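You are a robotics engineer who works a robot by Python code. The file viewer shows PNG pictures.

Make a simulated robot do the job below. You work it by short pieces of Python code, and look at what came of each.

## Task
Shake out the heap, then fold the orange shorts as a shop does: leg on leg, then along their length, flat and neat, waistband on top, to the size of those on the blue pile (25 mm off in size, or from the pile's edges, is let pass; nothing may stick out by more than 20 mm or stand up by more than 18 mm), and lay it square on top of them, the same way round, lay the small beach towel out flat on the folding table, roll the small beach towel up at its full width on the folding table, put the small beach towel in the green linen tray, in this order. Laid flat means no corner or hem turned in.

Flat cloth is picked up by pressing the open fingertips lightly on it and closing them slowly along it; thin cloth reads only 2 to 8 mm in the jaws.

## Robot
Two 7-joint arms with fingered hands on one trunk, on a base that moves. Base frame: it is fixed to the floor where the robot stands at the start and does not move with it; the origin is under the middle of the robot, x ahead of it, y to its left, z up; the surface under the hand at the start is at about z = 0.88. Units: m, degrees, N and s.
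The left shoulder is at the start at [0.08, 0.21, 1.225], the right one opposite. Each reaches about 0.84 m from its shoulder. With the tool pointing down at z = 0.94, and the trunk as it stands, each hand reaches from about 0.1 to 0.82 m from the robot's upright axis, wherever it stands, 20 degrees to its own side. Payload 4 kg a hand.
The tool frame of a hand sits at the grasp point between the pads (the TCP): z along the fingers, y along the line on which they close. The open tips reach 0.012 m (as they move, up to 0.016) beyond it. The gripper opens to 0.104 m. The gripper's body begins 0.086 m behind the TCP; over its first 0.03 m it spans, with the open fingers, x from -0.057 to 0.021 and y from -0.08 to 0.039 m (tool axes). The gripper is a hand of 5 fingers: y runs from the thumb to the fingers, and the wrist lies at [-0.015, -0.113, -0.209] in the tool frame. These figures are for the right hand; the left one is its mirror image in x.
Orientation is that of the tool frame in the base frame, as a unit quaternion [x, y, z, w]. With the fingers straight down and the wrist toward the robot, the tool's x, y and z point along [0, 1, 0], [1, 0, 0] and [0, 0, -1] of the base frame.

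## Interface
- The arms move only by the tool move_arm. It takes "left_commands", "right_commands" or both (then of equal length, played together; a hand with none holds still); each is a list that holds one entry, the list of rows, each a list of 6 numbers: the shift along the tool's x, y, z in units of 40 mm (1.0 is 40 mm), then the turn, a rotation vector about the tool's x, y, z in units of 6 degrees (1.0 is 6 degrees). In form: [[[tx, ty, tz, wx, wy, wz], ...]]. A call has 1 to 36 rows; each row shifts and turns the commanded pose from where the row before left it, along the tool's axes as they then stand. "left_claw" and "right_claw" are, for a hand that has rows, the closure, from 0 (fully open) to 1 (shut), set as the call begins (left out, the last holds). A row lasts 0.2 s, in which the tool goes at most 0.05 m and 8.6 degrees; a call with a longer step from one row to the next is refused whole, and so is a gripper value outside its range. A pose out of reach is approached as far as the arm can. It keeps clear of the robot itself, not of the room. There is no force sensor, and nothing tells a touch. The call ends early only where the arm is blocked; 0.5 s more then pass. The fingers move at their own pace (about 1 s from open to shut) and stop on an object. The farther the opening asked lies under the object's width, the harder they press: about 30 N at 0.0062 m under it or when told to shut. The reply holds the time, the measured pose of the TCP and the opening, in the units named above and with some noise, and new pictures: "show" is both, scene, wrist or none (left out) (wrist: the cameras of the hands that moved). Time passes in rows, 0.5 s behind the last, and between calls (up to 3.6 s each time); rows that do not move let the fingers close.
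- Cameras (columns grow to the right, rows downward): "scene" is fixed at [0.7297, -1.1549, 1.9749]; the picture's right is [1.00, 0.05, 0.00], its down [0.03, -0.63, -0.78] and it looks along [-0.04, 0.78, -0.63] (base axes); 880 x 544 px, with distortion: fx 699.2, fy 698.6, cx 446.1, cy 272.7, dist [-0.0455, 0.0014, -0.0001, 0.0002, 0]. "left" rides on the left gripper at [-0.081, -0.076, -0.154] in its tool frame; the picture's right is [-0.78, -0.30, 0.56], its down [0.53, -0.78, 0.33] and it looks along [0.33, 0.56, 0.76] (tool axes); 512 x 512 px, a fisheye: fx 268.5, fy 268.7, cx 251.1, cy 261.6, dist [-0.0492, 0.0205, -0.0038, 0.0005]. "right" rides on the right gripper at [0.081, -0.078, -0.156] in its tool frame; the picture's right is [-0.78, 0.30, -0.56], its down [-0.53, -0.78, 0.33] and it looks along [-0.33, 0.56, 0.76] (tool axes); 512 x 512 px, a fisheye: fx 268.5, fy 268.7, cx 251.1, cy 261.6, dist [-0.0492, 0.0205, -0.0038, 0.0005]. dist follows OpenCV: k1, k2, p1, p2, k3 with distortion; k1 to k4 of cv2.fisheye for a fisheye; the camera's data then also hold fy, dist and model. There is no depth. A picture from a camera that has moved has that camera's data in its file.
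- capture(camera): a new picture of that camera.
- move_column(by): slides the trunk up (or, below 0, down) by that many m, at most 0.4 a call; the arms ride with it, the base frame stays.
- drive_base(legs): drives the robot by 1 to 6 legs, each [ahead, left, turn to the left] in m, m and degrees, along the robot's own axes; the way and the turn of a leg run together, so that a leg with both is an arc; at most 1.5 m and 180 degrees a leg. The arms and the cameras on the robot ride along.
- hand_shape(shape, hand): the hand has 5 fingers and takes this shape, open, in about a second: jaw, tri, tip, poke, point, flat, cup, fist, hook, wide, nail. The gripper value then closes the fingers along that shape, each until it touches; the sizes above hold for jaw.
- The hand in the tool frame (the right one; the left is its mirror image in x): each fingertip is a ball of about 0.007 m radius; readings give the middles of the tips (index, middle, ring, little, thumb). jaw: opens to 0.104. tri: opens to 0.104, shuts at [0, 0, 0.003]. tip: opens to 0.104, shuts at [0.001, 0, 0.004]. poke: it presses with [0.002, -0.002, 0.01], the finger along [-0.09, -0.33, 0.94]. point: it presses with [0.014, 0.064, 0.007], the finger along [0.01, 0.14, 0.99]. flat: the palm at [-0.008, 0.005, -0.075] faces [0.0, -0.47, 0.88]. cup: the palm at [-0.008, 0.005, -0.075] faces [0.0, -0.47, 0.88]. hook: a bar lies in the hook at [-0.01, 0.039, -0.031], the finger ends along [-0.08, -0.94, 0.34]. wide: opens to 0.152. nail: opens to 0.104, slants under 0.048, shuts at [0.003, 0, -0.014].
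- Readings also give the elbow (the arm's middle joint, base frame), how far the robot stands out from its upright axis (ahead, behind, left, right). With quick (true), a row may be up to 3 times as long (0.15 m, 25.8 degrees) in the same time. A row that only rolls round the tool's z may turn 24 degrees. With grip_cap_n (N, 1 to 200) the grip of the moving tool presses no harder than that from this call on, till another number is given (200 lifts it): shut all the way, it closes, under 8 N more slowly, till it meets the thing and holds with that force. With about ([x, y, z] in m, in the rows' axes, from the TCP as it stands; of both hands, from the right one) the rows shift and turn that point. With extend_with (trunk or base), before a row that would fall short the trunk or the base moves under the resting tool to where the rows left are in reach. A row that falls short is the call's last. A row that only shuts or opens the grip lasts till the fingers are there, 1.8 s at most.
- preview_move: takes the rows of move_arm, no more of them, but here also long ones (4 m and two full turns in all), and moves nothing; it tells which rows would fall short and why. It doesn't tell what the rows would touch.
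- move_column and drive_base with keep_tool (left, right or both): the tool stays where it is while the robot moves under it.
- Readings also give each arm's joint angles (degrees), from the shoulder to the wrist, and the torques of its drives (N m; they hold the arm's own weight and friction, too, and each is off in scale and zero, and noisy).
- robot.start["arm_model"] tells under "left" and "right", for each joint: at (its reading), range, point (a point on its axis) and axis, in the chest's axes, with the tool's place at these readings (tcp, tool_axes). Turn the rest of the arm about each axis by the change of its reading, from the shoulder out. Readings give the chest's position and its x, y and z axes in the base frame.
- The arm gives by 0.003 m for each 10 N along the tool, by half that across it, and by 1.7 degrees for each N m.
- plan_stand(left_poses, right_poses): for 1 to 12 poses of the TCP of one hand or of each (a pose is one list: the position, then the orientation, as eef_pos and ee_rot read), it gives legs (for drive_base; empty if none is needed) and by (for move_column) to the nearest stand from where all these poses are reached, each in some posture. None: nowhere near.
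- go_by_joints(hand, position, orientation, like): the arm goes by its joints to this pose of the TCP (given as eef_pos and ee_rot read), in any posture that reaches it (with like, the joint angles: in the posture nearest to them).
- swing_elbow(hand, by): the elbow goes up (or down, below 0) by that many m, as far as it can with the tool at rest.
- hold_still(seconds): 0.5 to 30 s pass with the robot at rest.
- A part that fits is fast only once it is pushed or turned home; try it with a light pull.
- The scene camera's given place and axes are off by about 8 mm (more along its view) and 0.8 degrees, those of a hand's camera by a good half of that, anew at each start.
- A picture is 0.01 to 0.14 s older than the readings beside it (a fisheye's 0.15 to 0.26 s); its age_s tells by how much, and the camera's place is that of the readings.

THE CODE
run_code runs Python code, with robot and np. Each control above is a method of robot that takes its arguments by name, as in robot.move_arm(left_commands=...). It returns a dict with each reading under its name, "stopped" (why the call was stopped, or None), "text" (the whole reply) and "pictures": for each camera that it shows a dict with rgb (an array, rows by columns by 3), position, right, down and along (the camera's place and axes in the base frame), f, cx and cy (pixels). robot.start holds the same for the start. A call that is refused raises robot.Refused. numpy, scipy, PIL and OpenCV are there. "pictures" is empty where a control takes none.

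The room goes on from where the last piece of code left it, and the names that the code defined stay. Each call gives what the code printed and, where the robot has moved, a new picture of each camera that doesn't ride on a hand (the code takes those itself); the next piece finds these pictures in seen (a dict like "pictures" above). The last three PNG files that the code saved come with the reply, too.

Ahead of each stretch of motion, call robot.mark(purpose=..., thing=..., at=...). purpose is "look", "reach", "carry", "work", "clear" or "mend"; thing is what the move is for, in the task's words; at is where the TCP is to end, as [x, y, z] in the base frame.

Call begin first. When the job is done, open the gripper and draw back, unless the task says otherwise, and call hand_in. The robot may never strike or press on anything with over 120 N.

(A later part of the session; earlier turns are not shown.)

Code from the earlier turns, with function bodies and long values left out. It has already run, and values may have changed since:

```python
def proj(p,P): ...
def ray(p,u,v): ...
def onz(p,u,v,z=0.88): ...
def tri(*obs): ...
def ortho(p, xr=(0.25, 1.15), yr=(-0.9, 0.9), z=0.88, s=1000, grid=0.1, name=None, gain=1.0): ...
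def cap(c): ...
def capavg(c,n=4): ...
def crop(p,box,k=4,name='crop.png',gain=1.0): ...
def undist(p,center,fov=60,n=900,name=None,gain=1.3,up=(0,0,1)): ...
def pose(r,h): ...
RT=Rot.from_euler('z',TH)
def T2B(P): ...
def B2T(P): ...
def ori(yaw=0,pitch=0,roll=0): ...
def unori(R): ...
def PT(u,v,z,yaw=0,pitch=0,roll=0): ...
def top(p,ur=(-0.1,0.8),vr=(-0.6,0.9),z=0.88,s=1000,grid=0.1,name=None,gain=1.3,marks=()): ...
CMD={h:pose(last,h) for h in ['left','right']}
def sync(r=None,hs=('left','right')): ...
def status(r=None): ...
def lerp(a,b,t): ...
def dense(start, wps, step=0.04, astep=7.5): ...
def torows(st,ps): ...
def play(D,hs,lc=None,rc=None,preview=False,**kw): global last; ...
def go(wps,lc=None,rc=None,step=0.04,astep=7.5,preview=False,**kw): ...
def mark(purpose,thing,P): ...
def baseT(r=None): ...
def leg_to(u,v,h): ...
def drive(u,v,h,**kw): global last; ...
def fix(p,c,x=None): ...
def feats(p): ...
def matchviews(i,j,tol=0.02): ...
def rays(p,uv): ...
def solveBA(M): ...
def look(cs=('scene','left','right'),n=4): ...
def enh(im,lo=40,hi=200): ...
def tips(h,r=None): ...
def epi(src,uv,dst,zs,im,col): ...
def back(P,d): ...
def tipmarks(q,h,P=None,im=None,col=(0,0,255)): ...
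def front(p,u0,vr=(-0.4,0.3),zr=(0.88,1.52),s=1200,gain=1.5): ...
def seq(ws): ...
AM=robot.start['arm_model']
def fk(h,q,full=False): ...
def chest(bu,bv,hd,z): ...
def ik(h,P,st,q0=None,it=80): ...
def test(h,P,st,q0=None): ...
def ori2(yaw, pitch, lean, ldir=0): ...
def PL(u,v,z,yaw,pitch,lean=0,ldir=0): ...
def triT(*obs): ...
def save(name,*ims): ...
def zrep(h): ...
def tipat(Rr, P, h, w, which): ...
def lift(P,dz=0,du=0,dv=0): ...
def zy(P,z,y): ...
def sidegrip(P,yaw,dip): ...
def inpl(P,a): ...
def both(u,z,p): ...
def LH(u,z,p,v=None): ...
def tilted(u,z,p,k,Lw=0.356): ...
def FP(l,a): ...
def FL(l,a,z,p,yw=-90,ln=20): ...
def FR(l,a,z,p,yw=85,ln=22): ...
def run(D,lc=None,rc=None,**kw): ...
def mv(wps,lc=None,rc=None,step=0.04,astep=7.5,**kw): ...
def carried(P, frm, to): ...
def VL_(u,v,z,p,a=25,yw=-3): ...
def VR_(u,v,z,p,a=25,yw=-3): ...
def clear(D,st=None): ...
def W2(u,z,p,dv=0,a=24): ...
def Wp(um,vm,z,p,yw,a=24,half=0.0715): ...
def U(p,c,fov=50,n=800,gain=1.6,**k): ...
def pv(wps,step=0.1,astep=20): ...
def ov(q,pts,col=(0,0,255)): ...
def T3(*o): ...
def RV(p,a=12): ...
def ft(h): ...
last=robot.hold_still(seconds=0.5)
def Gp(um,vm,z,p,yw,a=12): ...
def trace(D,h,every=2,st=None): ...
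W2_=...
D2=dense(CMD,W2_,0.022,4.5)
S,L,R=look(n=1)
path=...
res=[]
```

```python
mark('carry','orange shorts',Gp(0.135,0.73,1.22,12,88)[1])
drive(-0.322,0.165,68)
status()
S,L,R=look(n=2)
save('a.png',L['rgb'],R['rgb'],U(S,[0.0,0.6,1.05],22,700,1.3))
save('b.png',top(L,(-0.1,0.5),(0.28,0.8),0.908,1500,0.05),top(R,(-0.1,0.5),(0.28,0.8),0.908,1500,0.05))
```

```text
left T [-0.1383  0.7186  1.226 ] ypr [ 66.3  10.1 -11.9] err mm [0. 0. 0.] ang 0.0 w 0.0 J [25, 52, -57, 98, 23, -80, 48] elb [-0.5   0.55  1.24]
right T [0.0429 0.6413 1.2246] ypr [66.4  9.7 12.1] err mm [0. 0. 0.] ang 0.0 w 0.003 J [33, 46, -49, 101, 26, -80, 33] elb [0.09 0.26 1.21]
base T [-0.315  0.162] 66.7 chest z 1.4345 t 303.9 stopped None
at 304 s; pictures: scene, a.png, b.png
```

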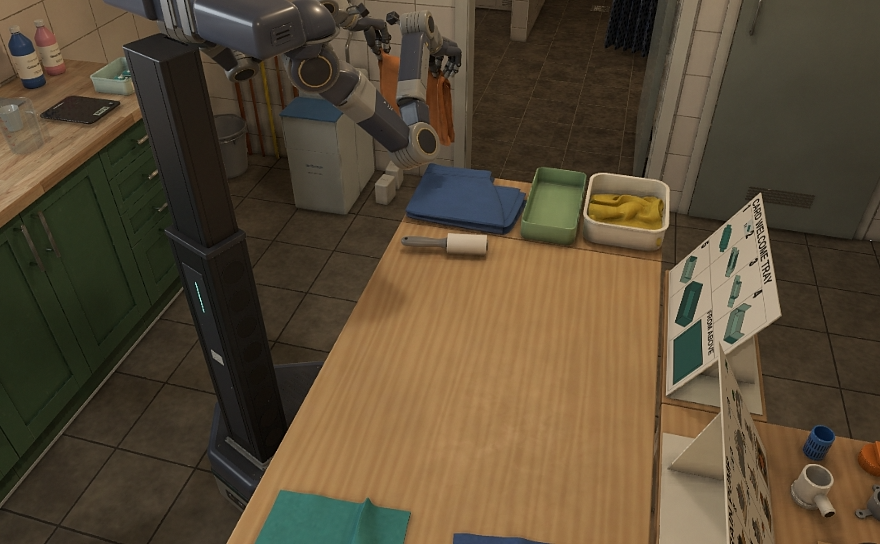

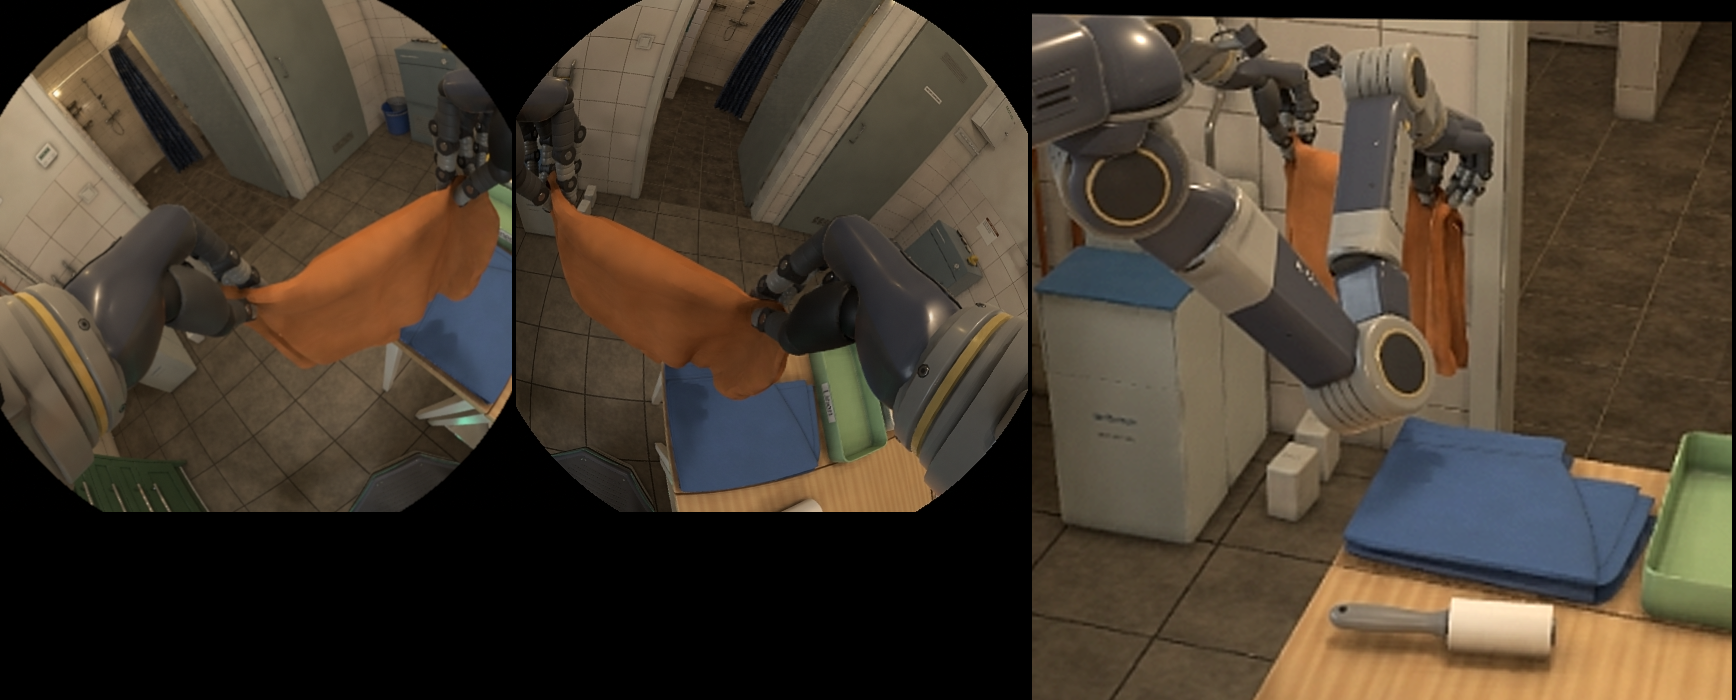

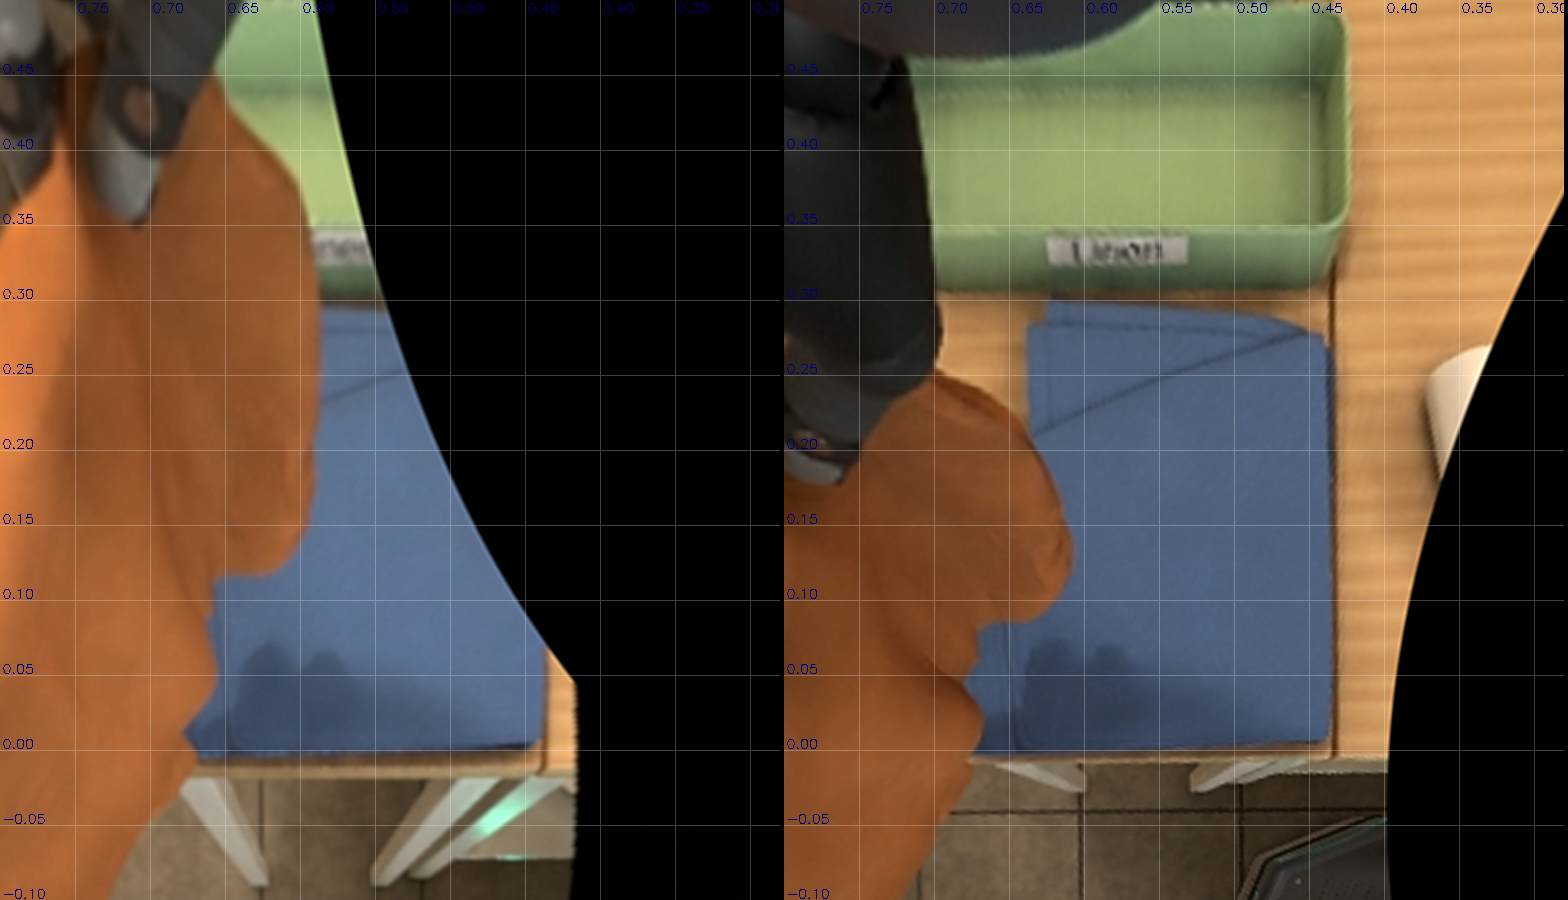

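```python
HALF=0.100
W=[Gp(0.04,0.73,1.225,12,78),Gp(0.134,0.742,1.225,14,88.5)]
D=dense(CMD,W,0.018,3);clear(D);print(len(D['left']))
mark('carry','orange shorts',W[-1][1])
run(D)
last=robot.move_column(by=-0.04);sync()
status()
S,L,R=look(n=1)
save('a.png',L['rgb'],R['rgb'],U(S,[0.15,0.65,1.05],20,800,1.4))
save('b.png',top(L,(-0.1,0.5),(0.38,0.85),0.908,1500,0.05),top(R,(-0.1,0.5),(0.38,0.85),0.908,1500,0.05))
```

```text
left least table clearance (np.float64(0.425), 'w7', [-0.02, 0.64, 1.35]) ik err 0.0001 end q [-15, 70, -55, 51, 5, -79, 80]
right least table clearance (np.float64(0.28), 'elbow', [0.09, 0.25, 1.22]) ik err 0.0002 end q [26, 73, -33, 29, 71, -62, -37]
13
left T [0.0343 0.7453 1.1851] ypr [ 88.5  14.1 -12.1] err mm [0. 0. 0.] ang 0.0 w 0.0001 J [-14, 69, -55, 53, 4, -79, 80] elb [-0.32  0.55  1.28]
right T [0.2335 0.741  1.1856] ypr [88.4 14.1 12.1] err mm [0. 0. 0.] ang 0.0 w 0.0028 J [27, 72, -33, 32, 70, -62, -35] elb [0.13 0.32 1.29]
base T [-0.315  0.162] 66.7 chest z 1.3966 t 308.6 stopped None
at 309 s; pictures: scene, a.png, b.png
```

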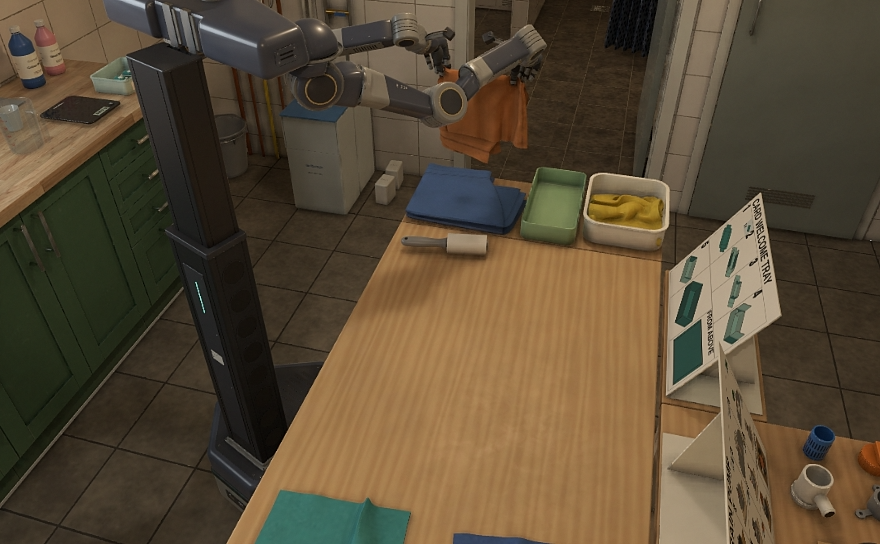

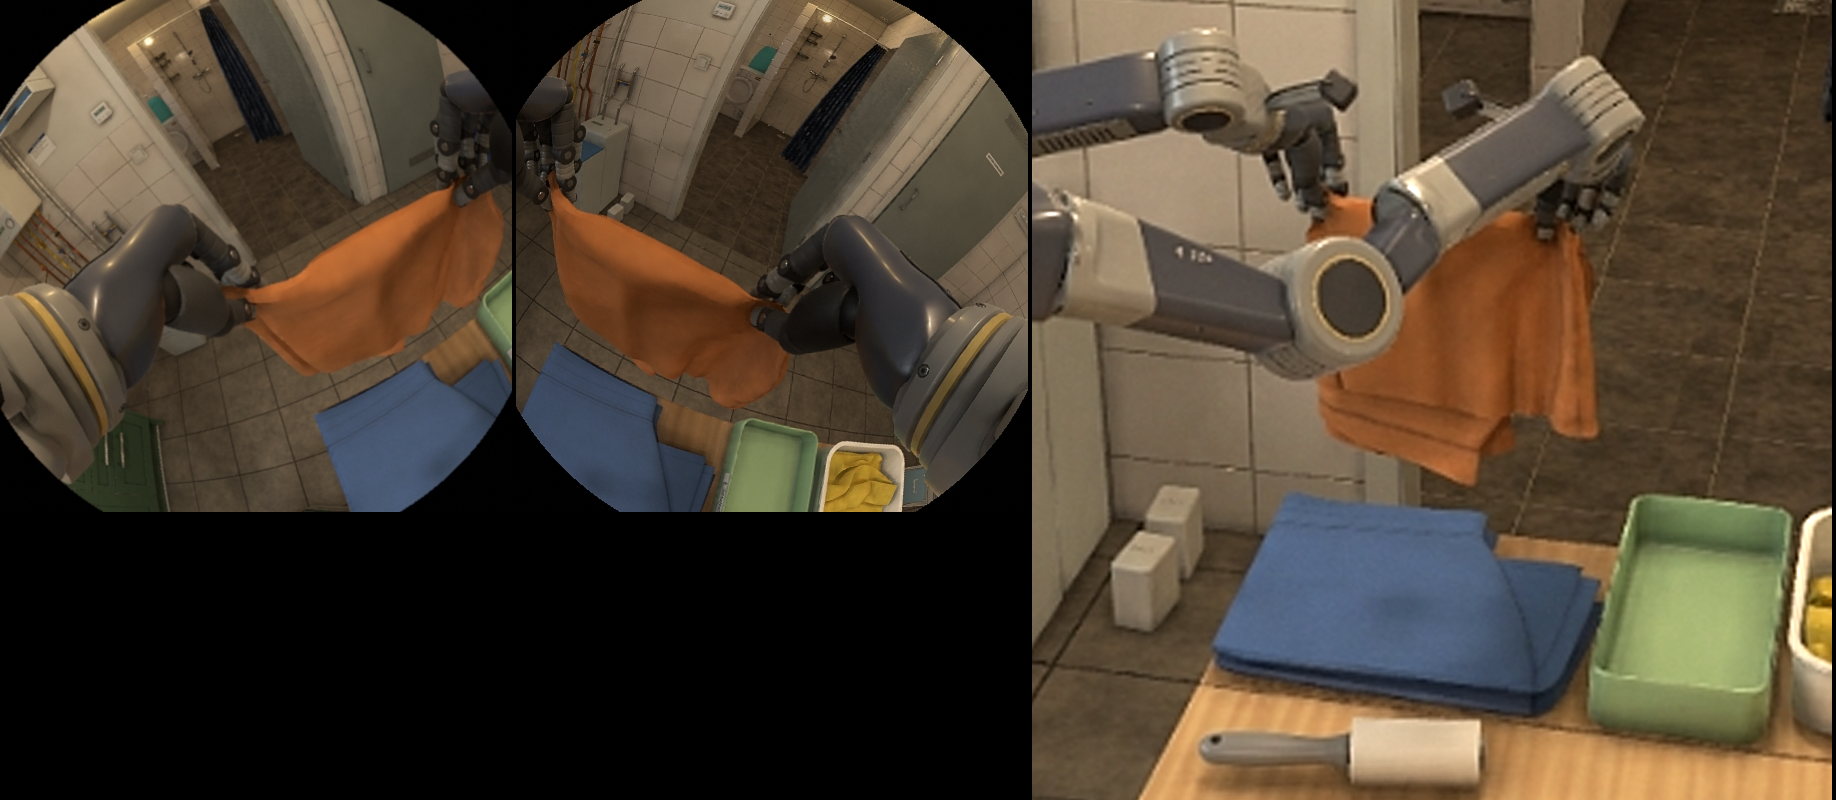

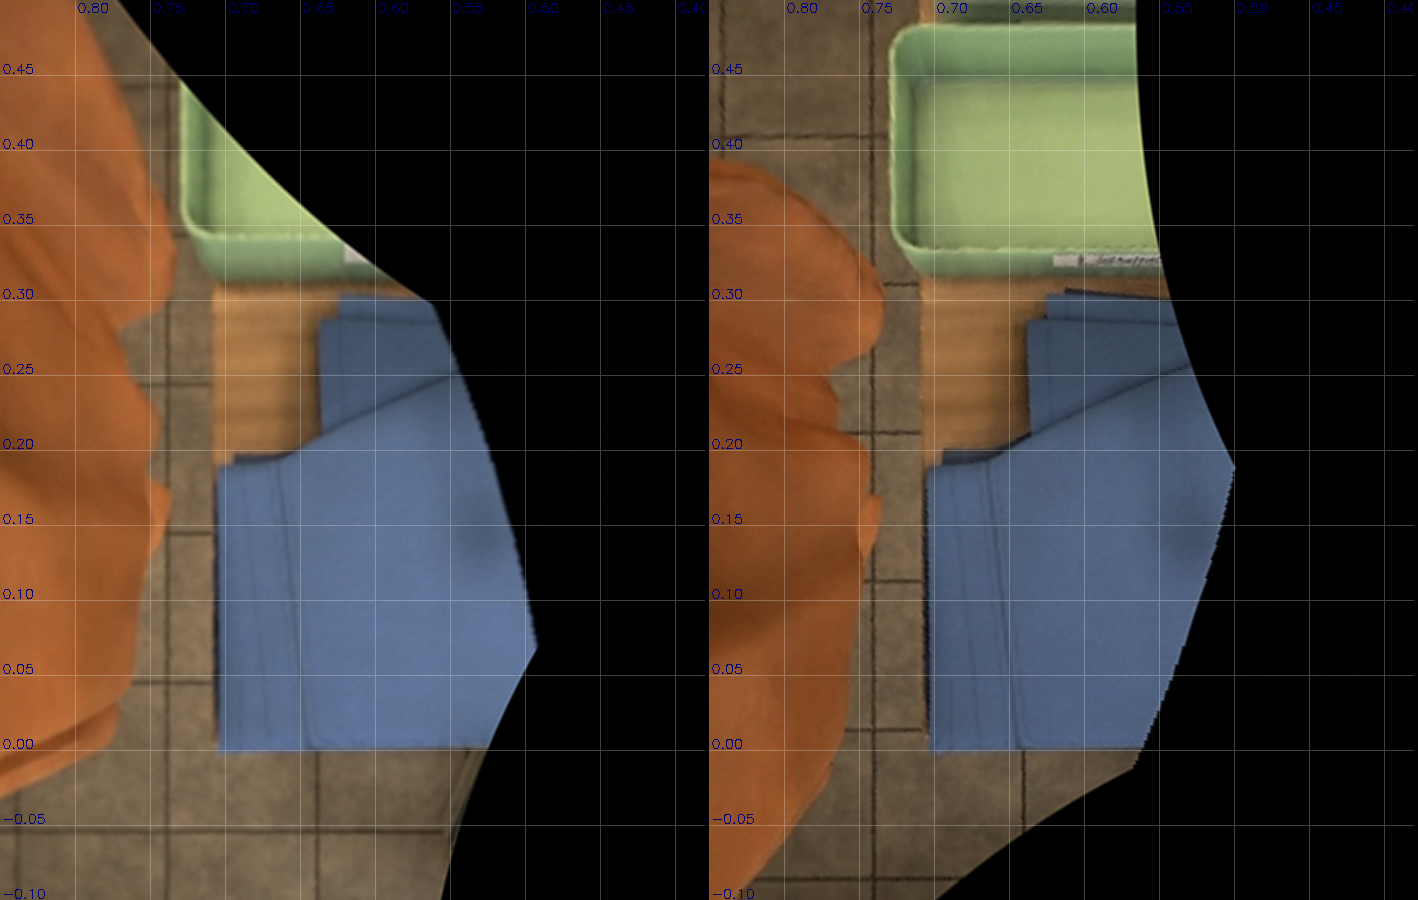

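```python
Rtub=R;Stub=S
qS=undist(S,T2B([0.15,0.65,1.05]),20,800)
def onv(p,x,y,v):
    o=B2T(p['position']);d=RT.inv().apply(ray(p,x,y));return (o+d*(v-o[1])/d[1]).round(3)
for nm,(x,y),v in [('waist outer',(443,485),0.735),('waist inner',(293,435),0.76),('hem inner',(308,392),0.735),('hem outer',(565,437),0.71),('hem mid',(450,420),0.72)]:
    print(nm,onv(qS,x,y,v))
S,L,R=look(n=1)
save('a.png',U(L,[0.15,0.74,1.02],70,940,up=RT.apply([0,1,0])),U(R,[0.15,0.74,1.02],70,940,up=RT.apply([0,1,0])))
save('b.png',U(S,[0.15,0.7,1.02],13,900,1.7))
```

```text
waist outer [0.173 0.735 0.918]
waist inner [0.023 0.76  0.941]
hem inner [0.045 0.735 1.003]
hem outer [0.289 0.71  0.996]
hem mid [0.182 0.72  0.996]
at 311 s; pictures: a.png, b.png
```

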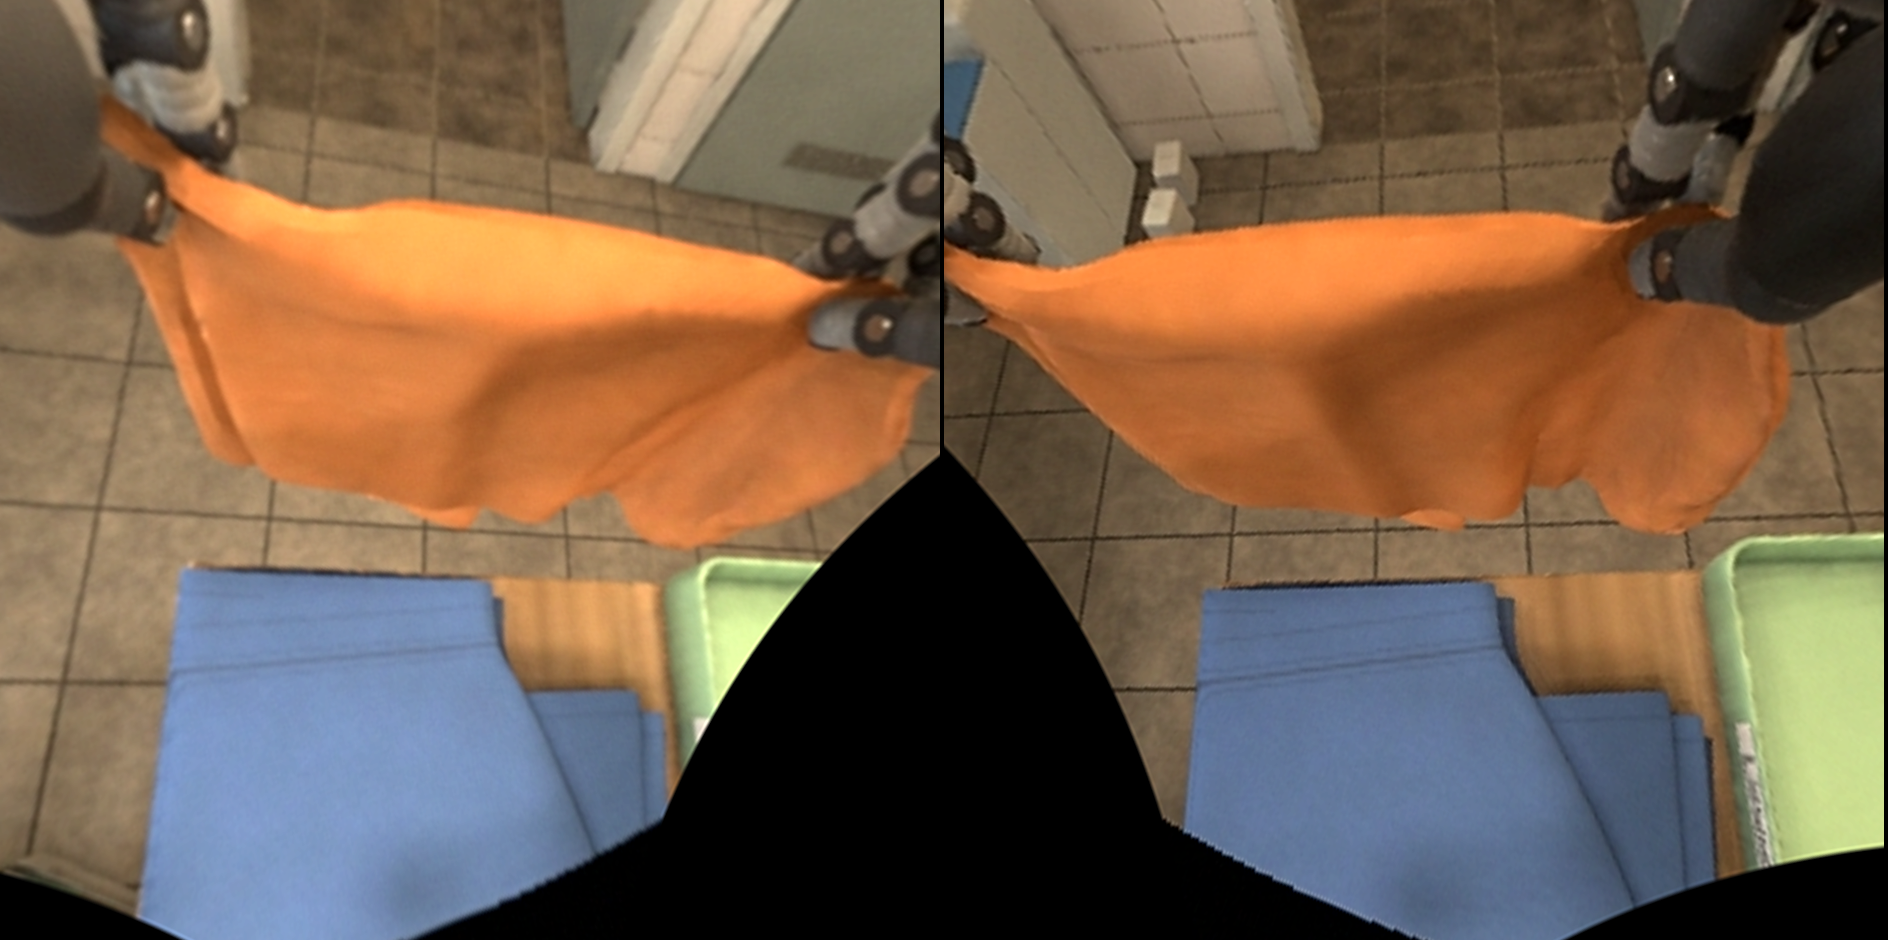

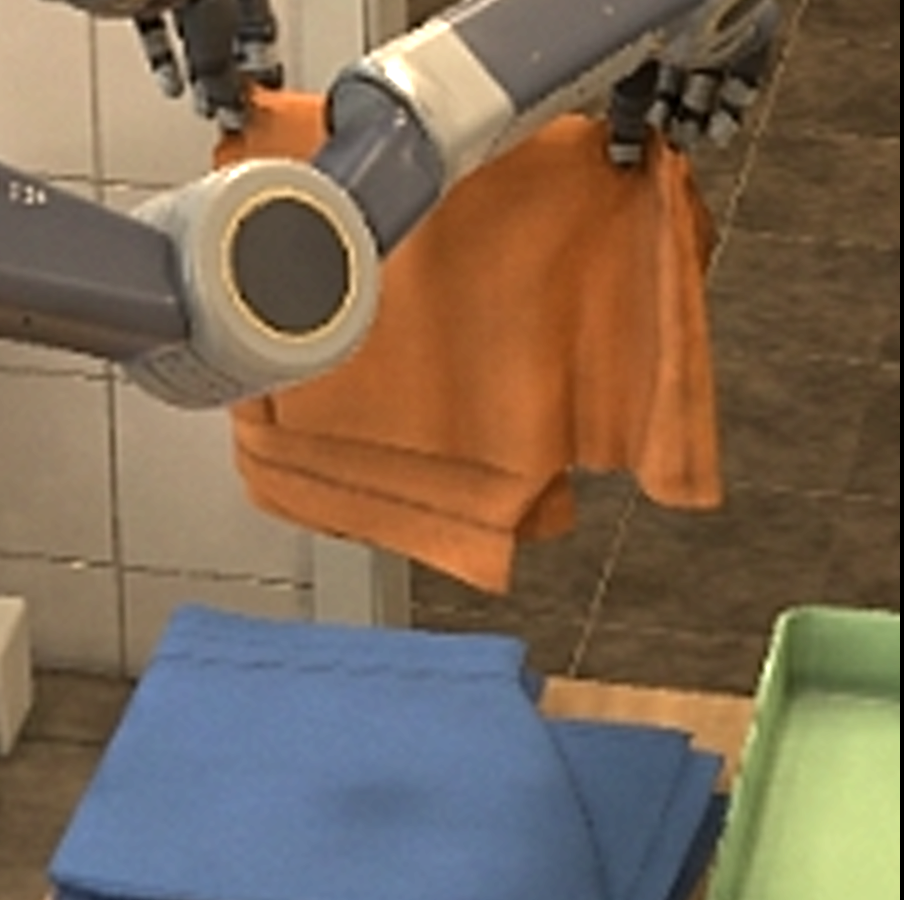

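```python
um=0.134
W=[Gp(um,0.738,1.125,16,88.5),Gp(um,0.705,1.102,18,88.5),Gp(um,0.665,1.089,20,88.5),Gp(um,0.62,1.072,22,88.5),Gp(um,0.57,1.042,24,88.5)]
D=dense(CMD,W,0.014,3);clear(D);print(len(D['left']))
mark('carry','orange shorts: lay on the blue pile',Gp(um,0.457,0.928,30,88.5)[1])
run(D)
status()
S,L,R=look(n=2)
UPV=RT.apply([0,1,0])
save('a.png',U(L,[0.15,0.6,0.95],85,940,up=UPV),U(R,[0.15,0.6,0.95],85,940,up=UPV))
save('b.png',U(S,[0.15,0.6,0.96],13,900,1.7))
```

```text
left least table clearance (np.float64(0.222), 'w7', [-0.02, 0.44, 1.15]) ik err 0.0 end q [-27, 49, -69, 59, -17, -89, 108]
right least table clearance (np.float64(0.2), 'elbow', [0.06, 0.18, 1.14]) ik err 0.0001 end q [53, 35, -31, 63, 74, -65, -58]
21
left T [0.0358 0.5727 1.0414] ypr [ 88.7  23.8 -12.2] err mm [ 1.8  0.1 -0.6] ang 0.3 w 0.0001 J [-27, 49, -68, 61, -18, -90, 108] elb [-0.32  0.48  1.19]
right T [0.2347 0.5662 1.0409] ypr [88.9 23.9 12. ] err mm [ 0.8 -1.2 -1.1] ang 0.5 w 0.0028 J [53, 34, -30, 65, 72, -66, -57] elb [0.06 0.18 1.14]
base T [-0.315  0.162] 66.7 chest z 1.3947 t 315.4 stopped None
at 316 s; pictures: scene, a.png, b.png
```

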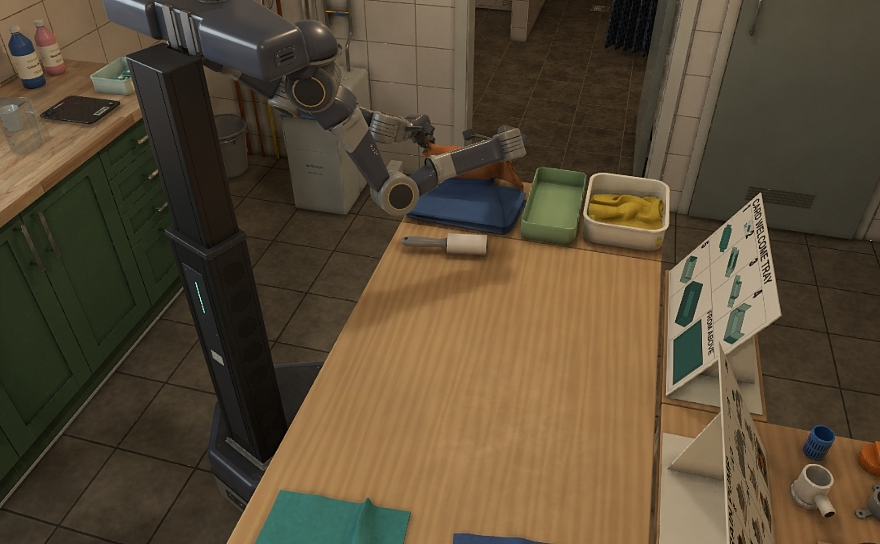

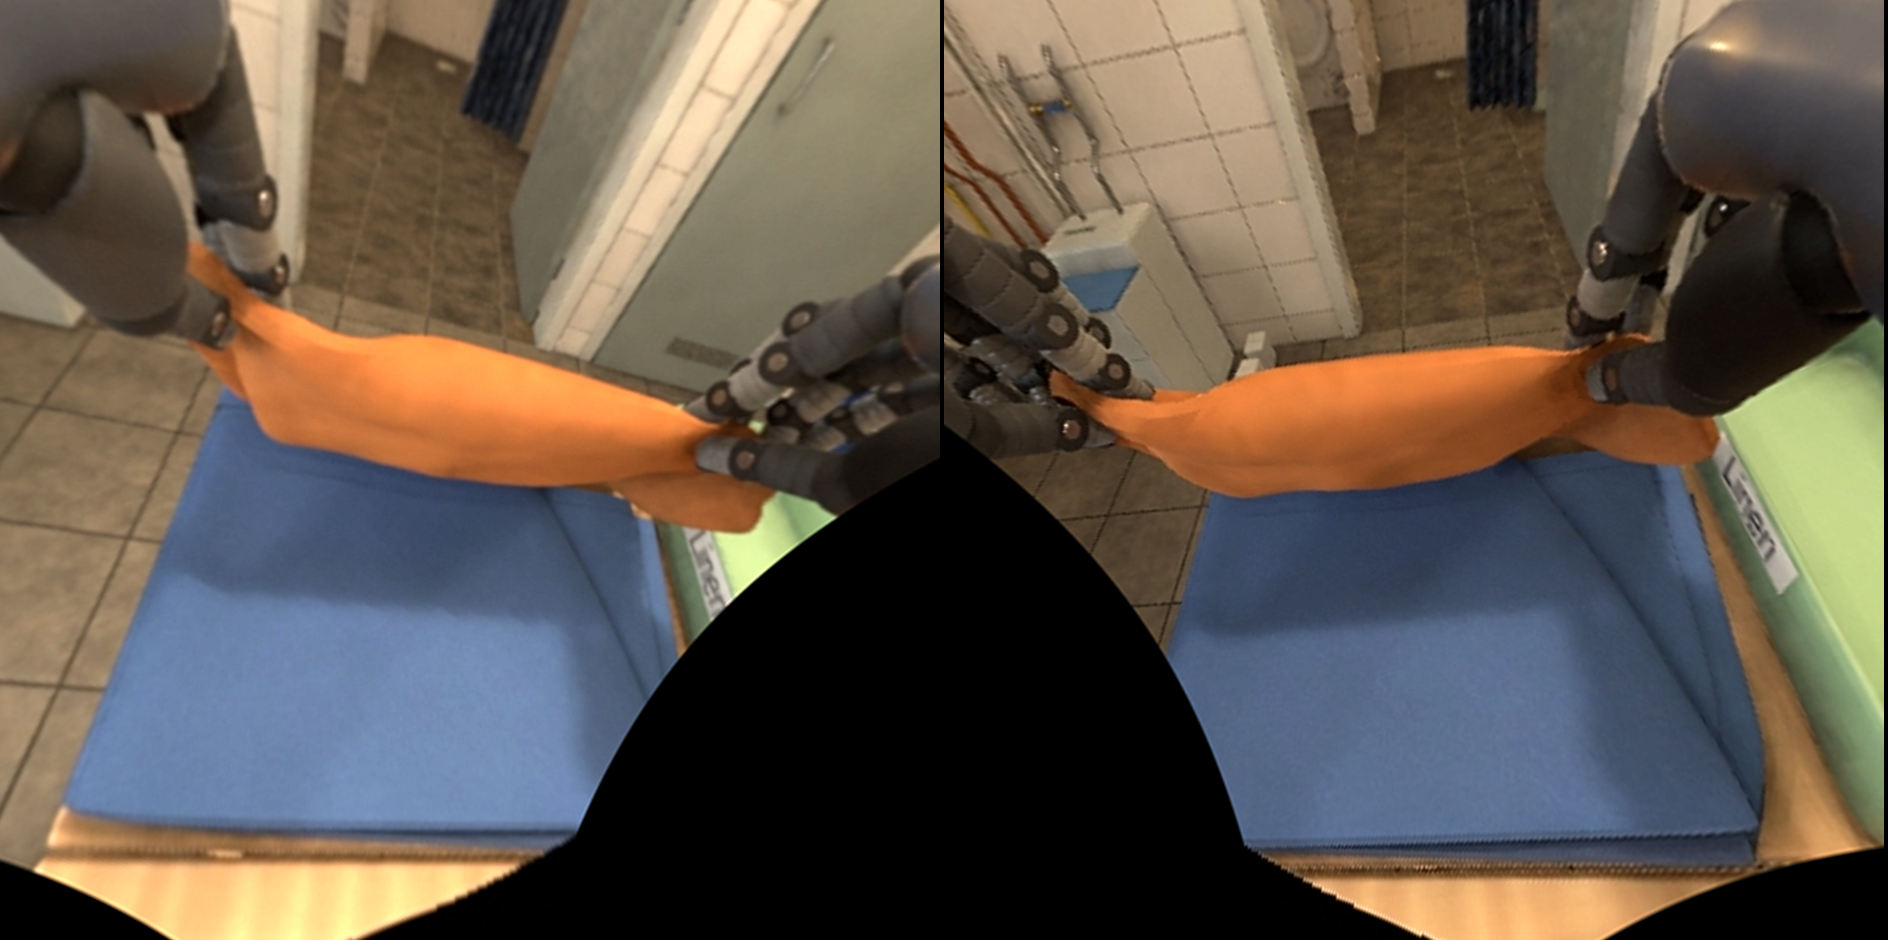

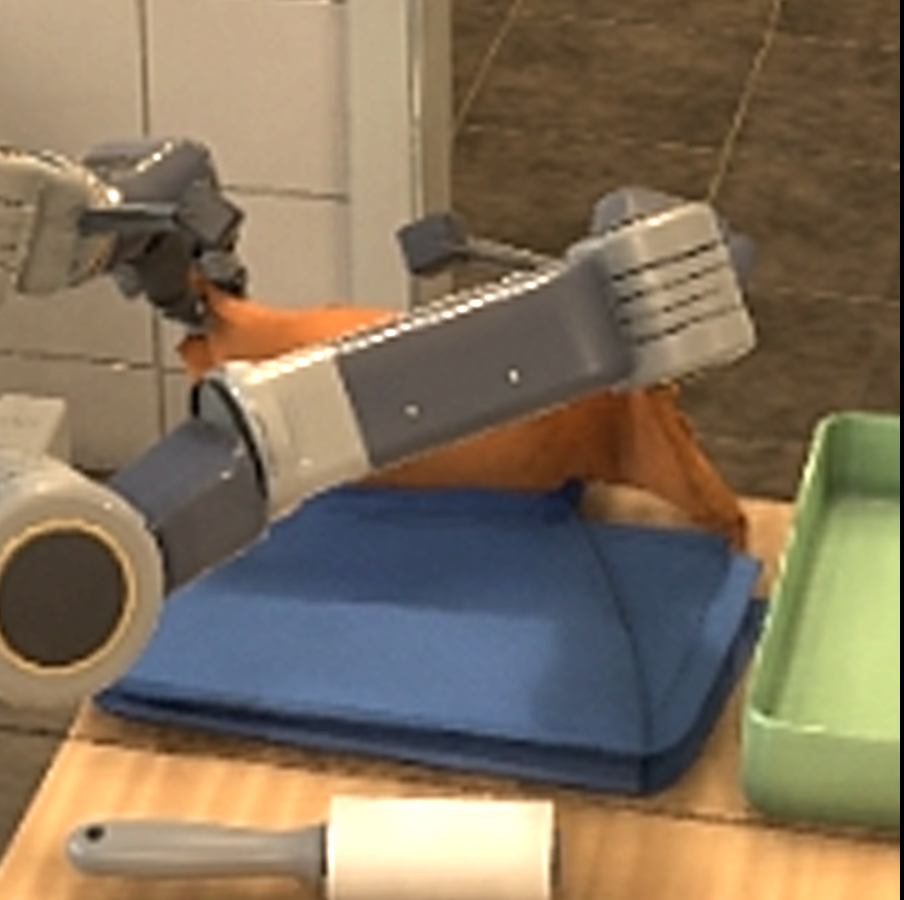

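```python
W=[Gp(um,0.517,0.998,27,88.5),Gp(um,0.482,0.960,30,88.5),Gp(um,0.464,0.938,31,88.5)]
D=dense(CMD,W,0.013,3);clear(D);print(len(D['left']))
run(D)
status()
S,L,R=look(n=3)
save('a.png',U(L,[0.15,0.56,0.92],85,940,up=UPV),U(R,[0.15,0.56,0.92],85,940,up=UPV))
save('b.png',U(S,[0.15,0.57,0.92],13,900,1.7),top(S,(-0.1,0.5),(0.35,0.82),0.922,1500,0.05,gain=1.6))
```

```text
left least table clearance (np.float64(0.102), 'w7', [-0.02, 0.33, 1.03]) ik err 0.0002 end q [-55, 45, -68, 32, -19, -89, 130]
right least table clearance (np.float64(0.101), 'w7', [0.27, 0.32, 1.03]) ik err 0.0001 end q [65, 24, -25, 52, 82, -73, -89]
13
left T [0.0374 0.4664 0.9396] ypr [ 88.8  31.  -12.3] err mm [ 3.3 -0.2  1.6] ang 0.3 w 0.0001 J [-54, 45, -68, 33, -20, -89, 130] elb [-0.28  0.38  1.18]
right T [0.2347 0.4609 0.9393] ypr [89.  30.8 11.8] err mm [ 0.7 -0.4  1.3] ang 0.5 w 0.0031 J [66, 23, -25, 54, 82, -73, -89] elb [0.01 0.14 1.11]
base T [-0.315  0.162] 66.7 chest z 1.3952 t 318.7 stopped None
at 319 s; pictures: scene, a.png, b.png
```

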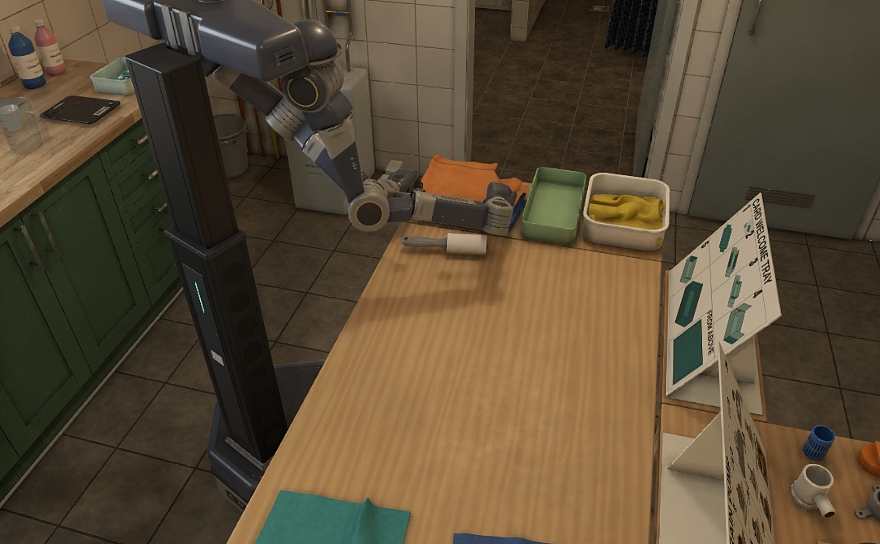

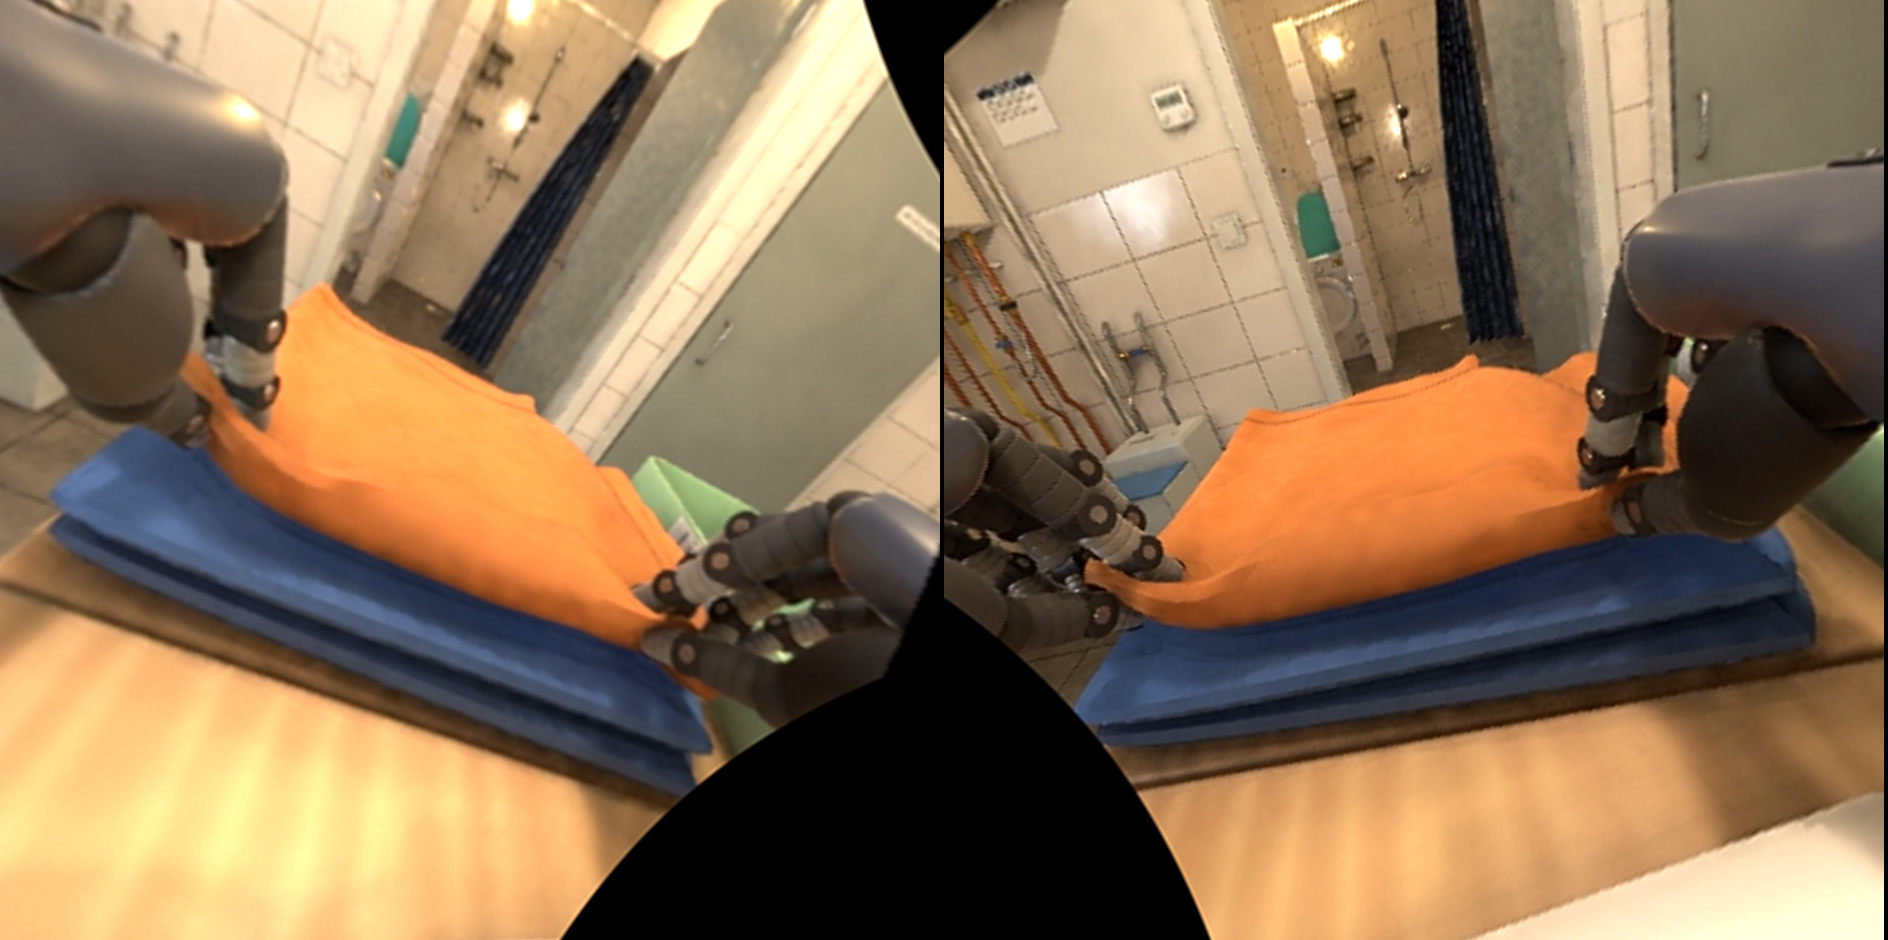

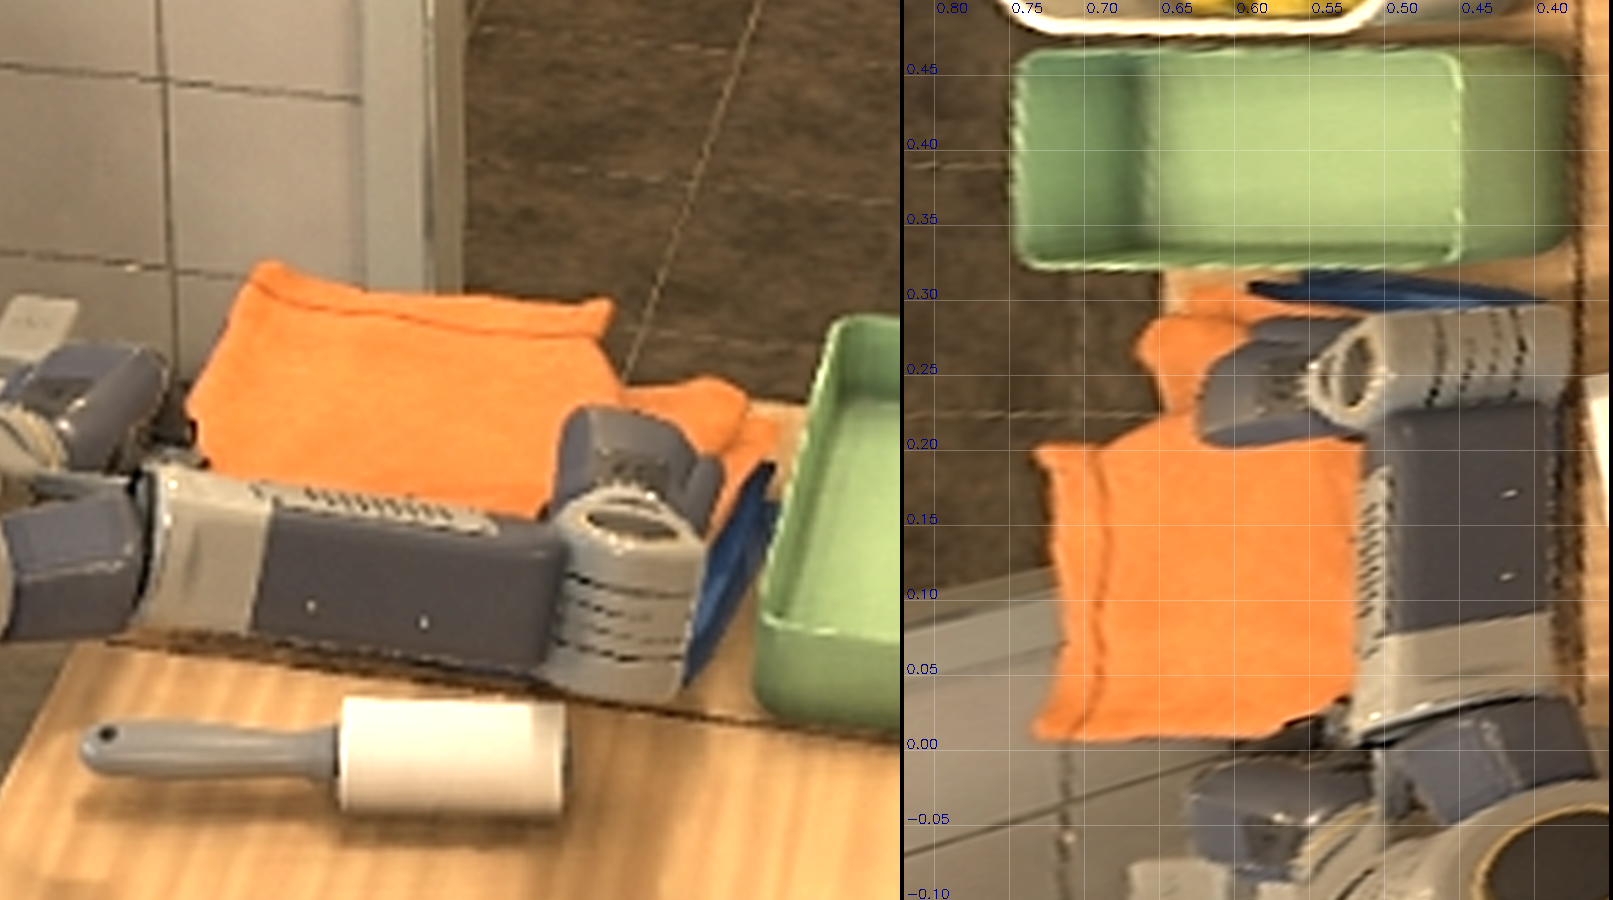

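```python
qL=undist(L,T2B([0.15,0.56,0.92]),85,940,up=UPV);qR=undist(R,T2B([0.15,0.56,0.92]),85,940,up=UPV);qS=undist(S,T2B([0.15,0.57,0.92]),13,900)
print('waist inner',T3((qL,327,287),(qR,306,411),(qS,266,264)))
print('waist outer',T3((qL,531,398),(qR,528,357),(qS,608,301)))
print('stitch inner',T3((qR,303,423),(qS,250,279)))
print('stitch outer',T3((qL,533,410),(qR,533,366),(qS,600,337)))
print('top leg corner',T3((qL,614,468),(qS,725,382)))
print('blue crease near corner',T3((qL,52,492),(qR,133,722)) , 'far',T3((qL,710,750),(qR,850,577)))
print('bottom leg corner', B2T(onz(qS,782,422,0.905)))
print('left nose',T3((qL,190,352),(qR,143,560)))
```

```text
waist inner (array([0.0197, 0.6957, 0.9395]), array([1.9, 2.9, 2.7]))
waist outer (array([0.203 , 0.7155, 0.9305]), array([0.8, 1.4, 0.7]))
stitch inner (array([0.0113, 0.6957, 0.9307]), array([1.4, 1.4]))
stitch outer (array([0.2033, 0.6856, 0.9295]), array([2. , 1.5, 3.5]))
top leg corner (array([0.2756, 0.656 , 0.9274]), array([1.6, 1.6]))
blue crease near corner (array([0.005 , 0.4402, 0.9062]), array([1.6, 1.6])) far (array([0.2821, 0.4422, 0.9038]), array([0.7, 0.7]))
bottom leg corner [0.30649604 0.65660583 0.905     ]
left nose (array([0.0223, 0.4709, 0.9589]), array([0.2, 0.2]))
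at 319 s; pictures: none, as the robot has not moved
```

```python
A=Gp(0.130,0.450,0.936,31,88.7);B=Gp(0.130,0.449,0.928,31,88.7)
mark('carry','orange shorts: lay on the blue pile',B[1])
mv([A,B],step=0.008)
C=[Gp(0.130,0.449,0.934,31,88.7),Gp(0.130,0.448,0.941,31,88.7),Gp(0.130,0.445,0.945,31,88.7),Gp(0.130,0.438,0.947,31,88.7),Gp(0.130,0.428,0.955,30,88.7),Gp(0.130,0.422,0.975,27,88.7),Gp(0.130,0.43,1.005,21,88.7),Gp(0.130,0.44,1.035,15,88.7),Gp(0.130,0.45,1.05,10,88.7)]
mark('clear','orange shorts',C[-1][1])
D=seq(C);clear(D)
run(D,0.45,0.45)
status()
S,L,R=look(n=4)
save('a.png',top(L,(-0.06,0.40),(0.37,0.79),0.925,2000,0.05,gain=1.5),top(R,(-0.06,0.40),(0.37,0.79),0.925,2000,0.05,gain=1.5))
save('b.png',U(L,[0.15,0.56,0.92],70,940,1.4),U(R,[0.15,0.56,0.92],70,940,1.4))
```

```text
left least table clearance (np.float64(0.099), 'w7', [-0.02, 0.31, 1.02]) ik err 0.0002 end q [-38, 47, -60, 68, -9, -101, 109]
right least table clearance (np.float64(0.097), 'w7', [0.27, 0.3, 1.02]) ik err 0.0002 end q [67, 30, -31, 79, 60, -86, -49]
left T [0.0299 0.4523 1.0499] ypr [ 89.    9.8 -12.1] err mm [-0.1  0.1 -0.1] ang 0.4 w 0.0565 J [-37, 47, -60, 70, -9, -102, 109] elb [-0.3   0.44  1.18]
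right T [0.2311 0.4466 1.0508] ypr [88.6  9.8 12. ] err mm [ 1.2 -1.2  0.8] ang 0.2 w 0.0578 J [67, 30, -32, 81, 60, -86, -48] elb [0.05 0.14 1.13]
base T [-0.315  0.162] 66.7 chest z 1.3953 t 323.0 stopped None
at 323 s; pictures: scene, a.png, b.png
```

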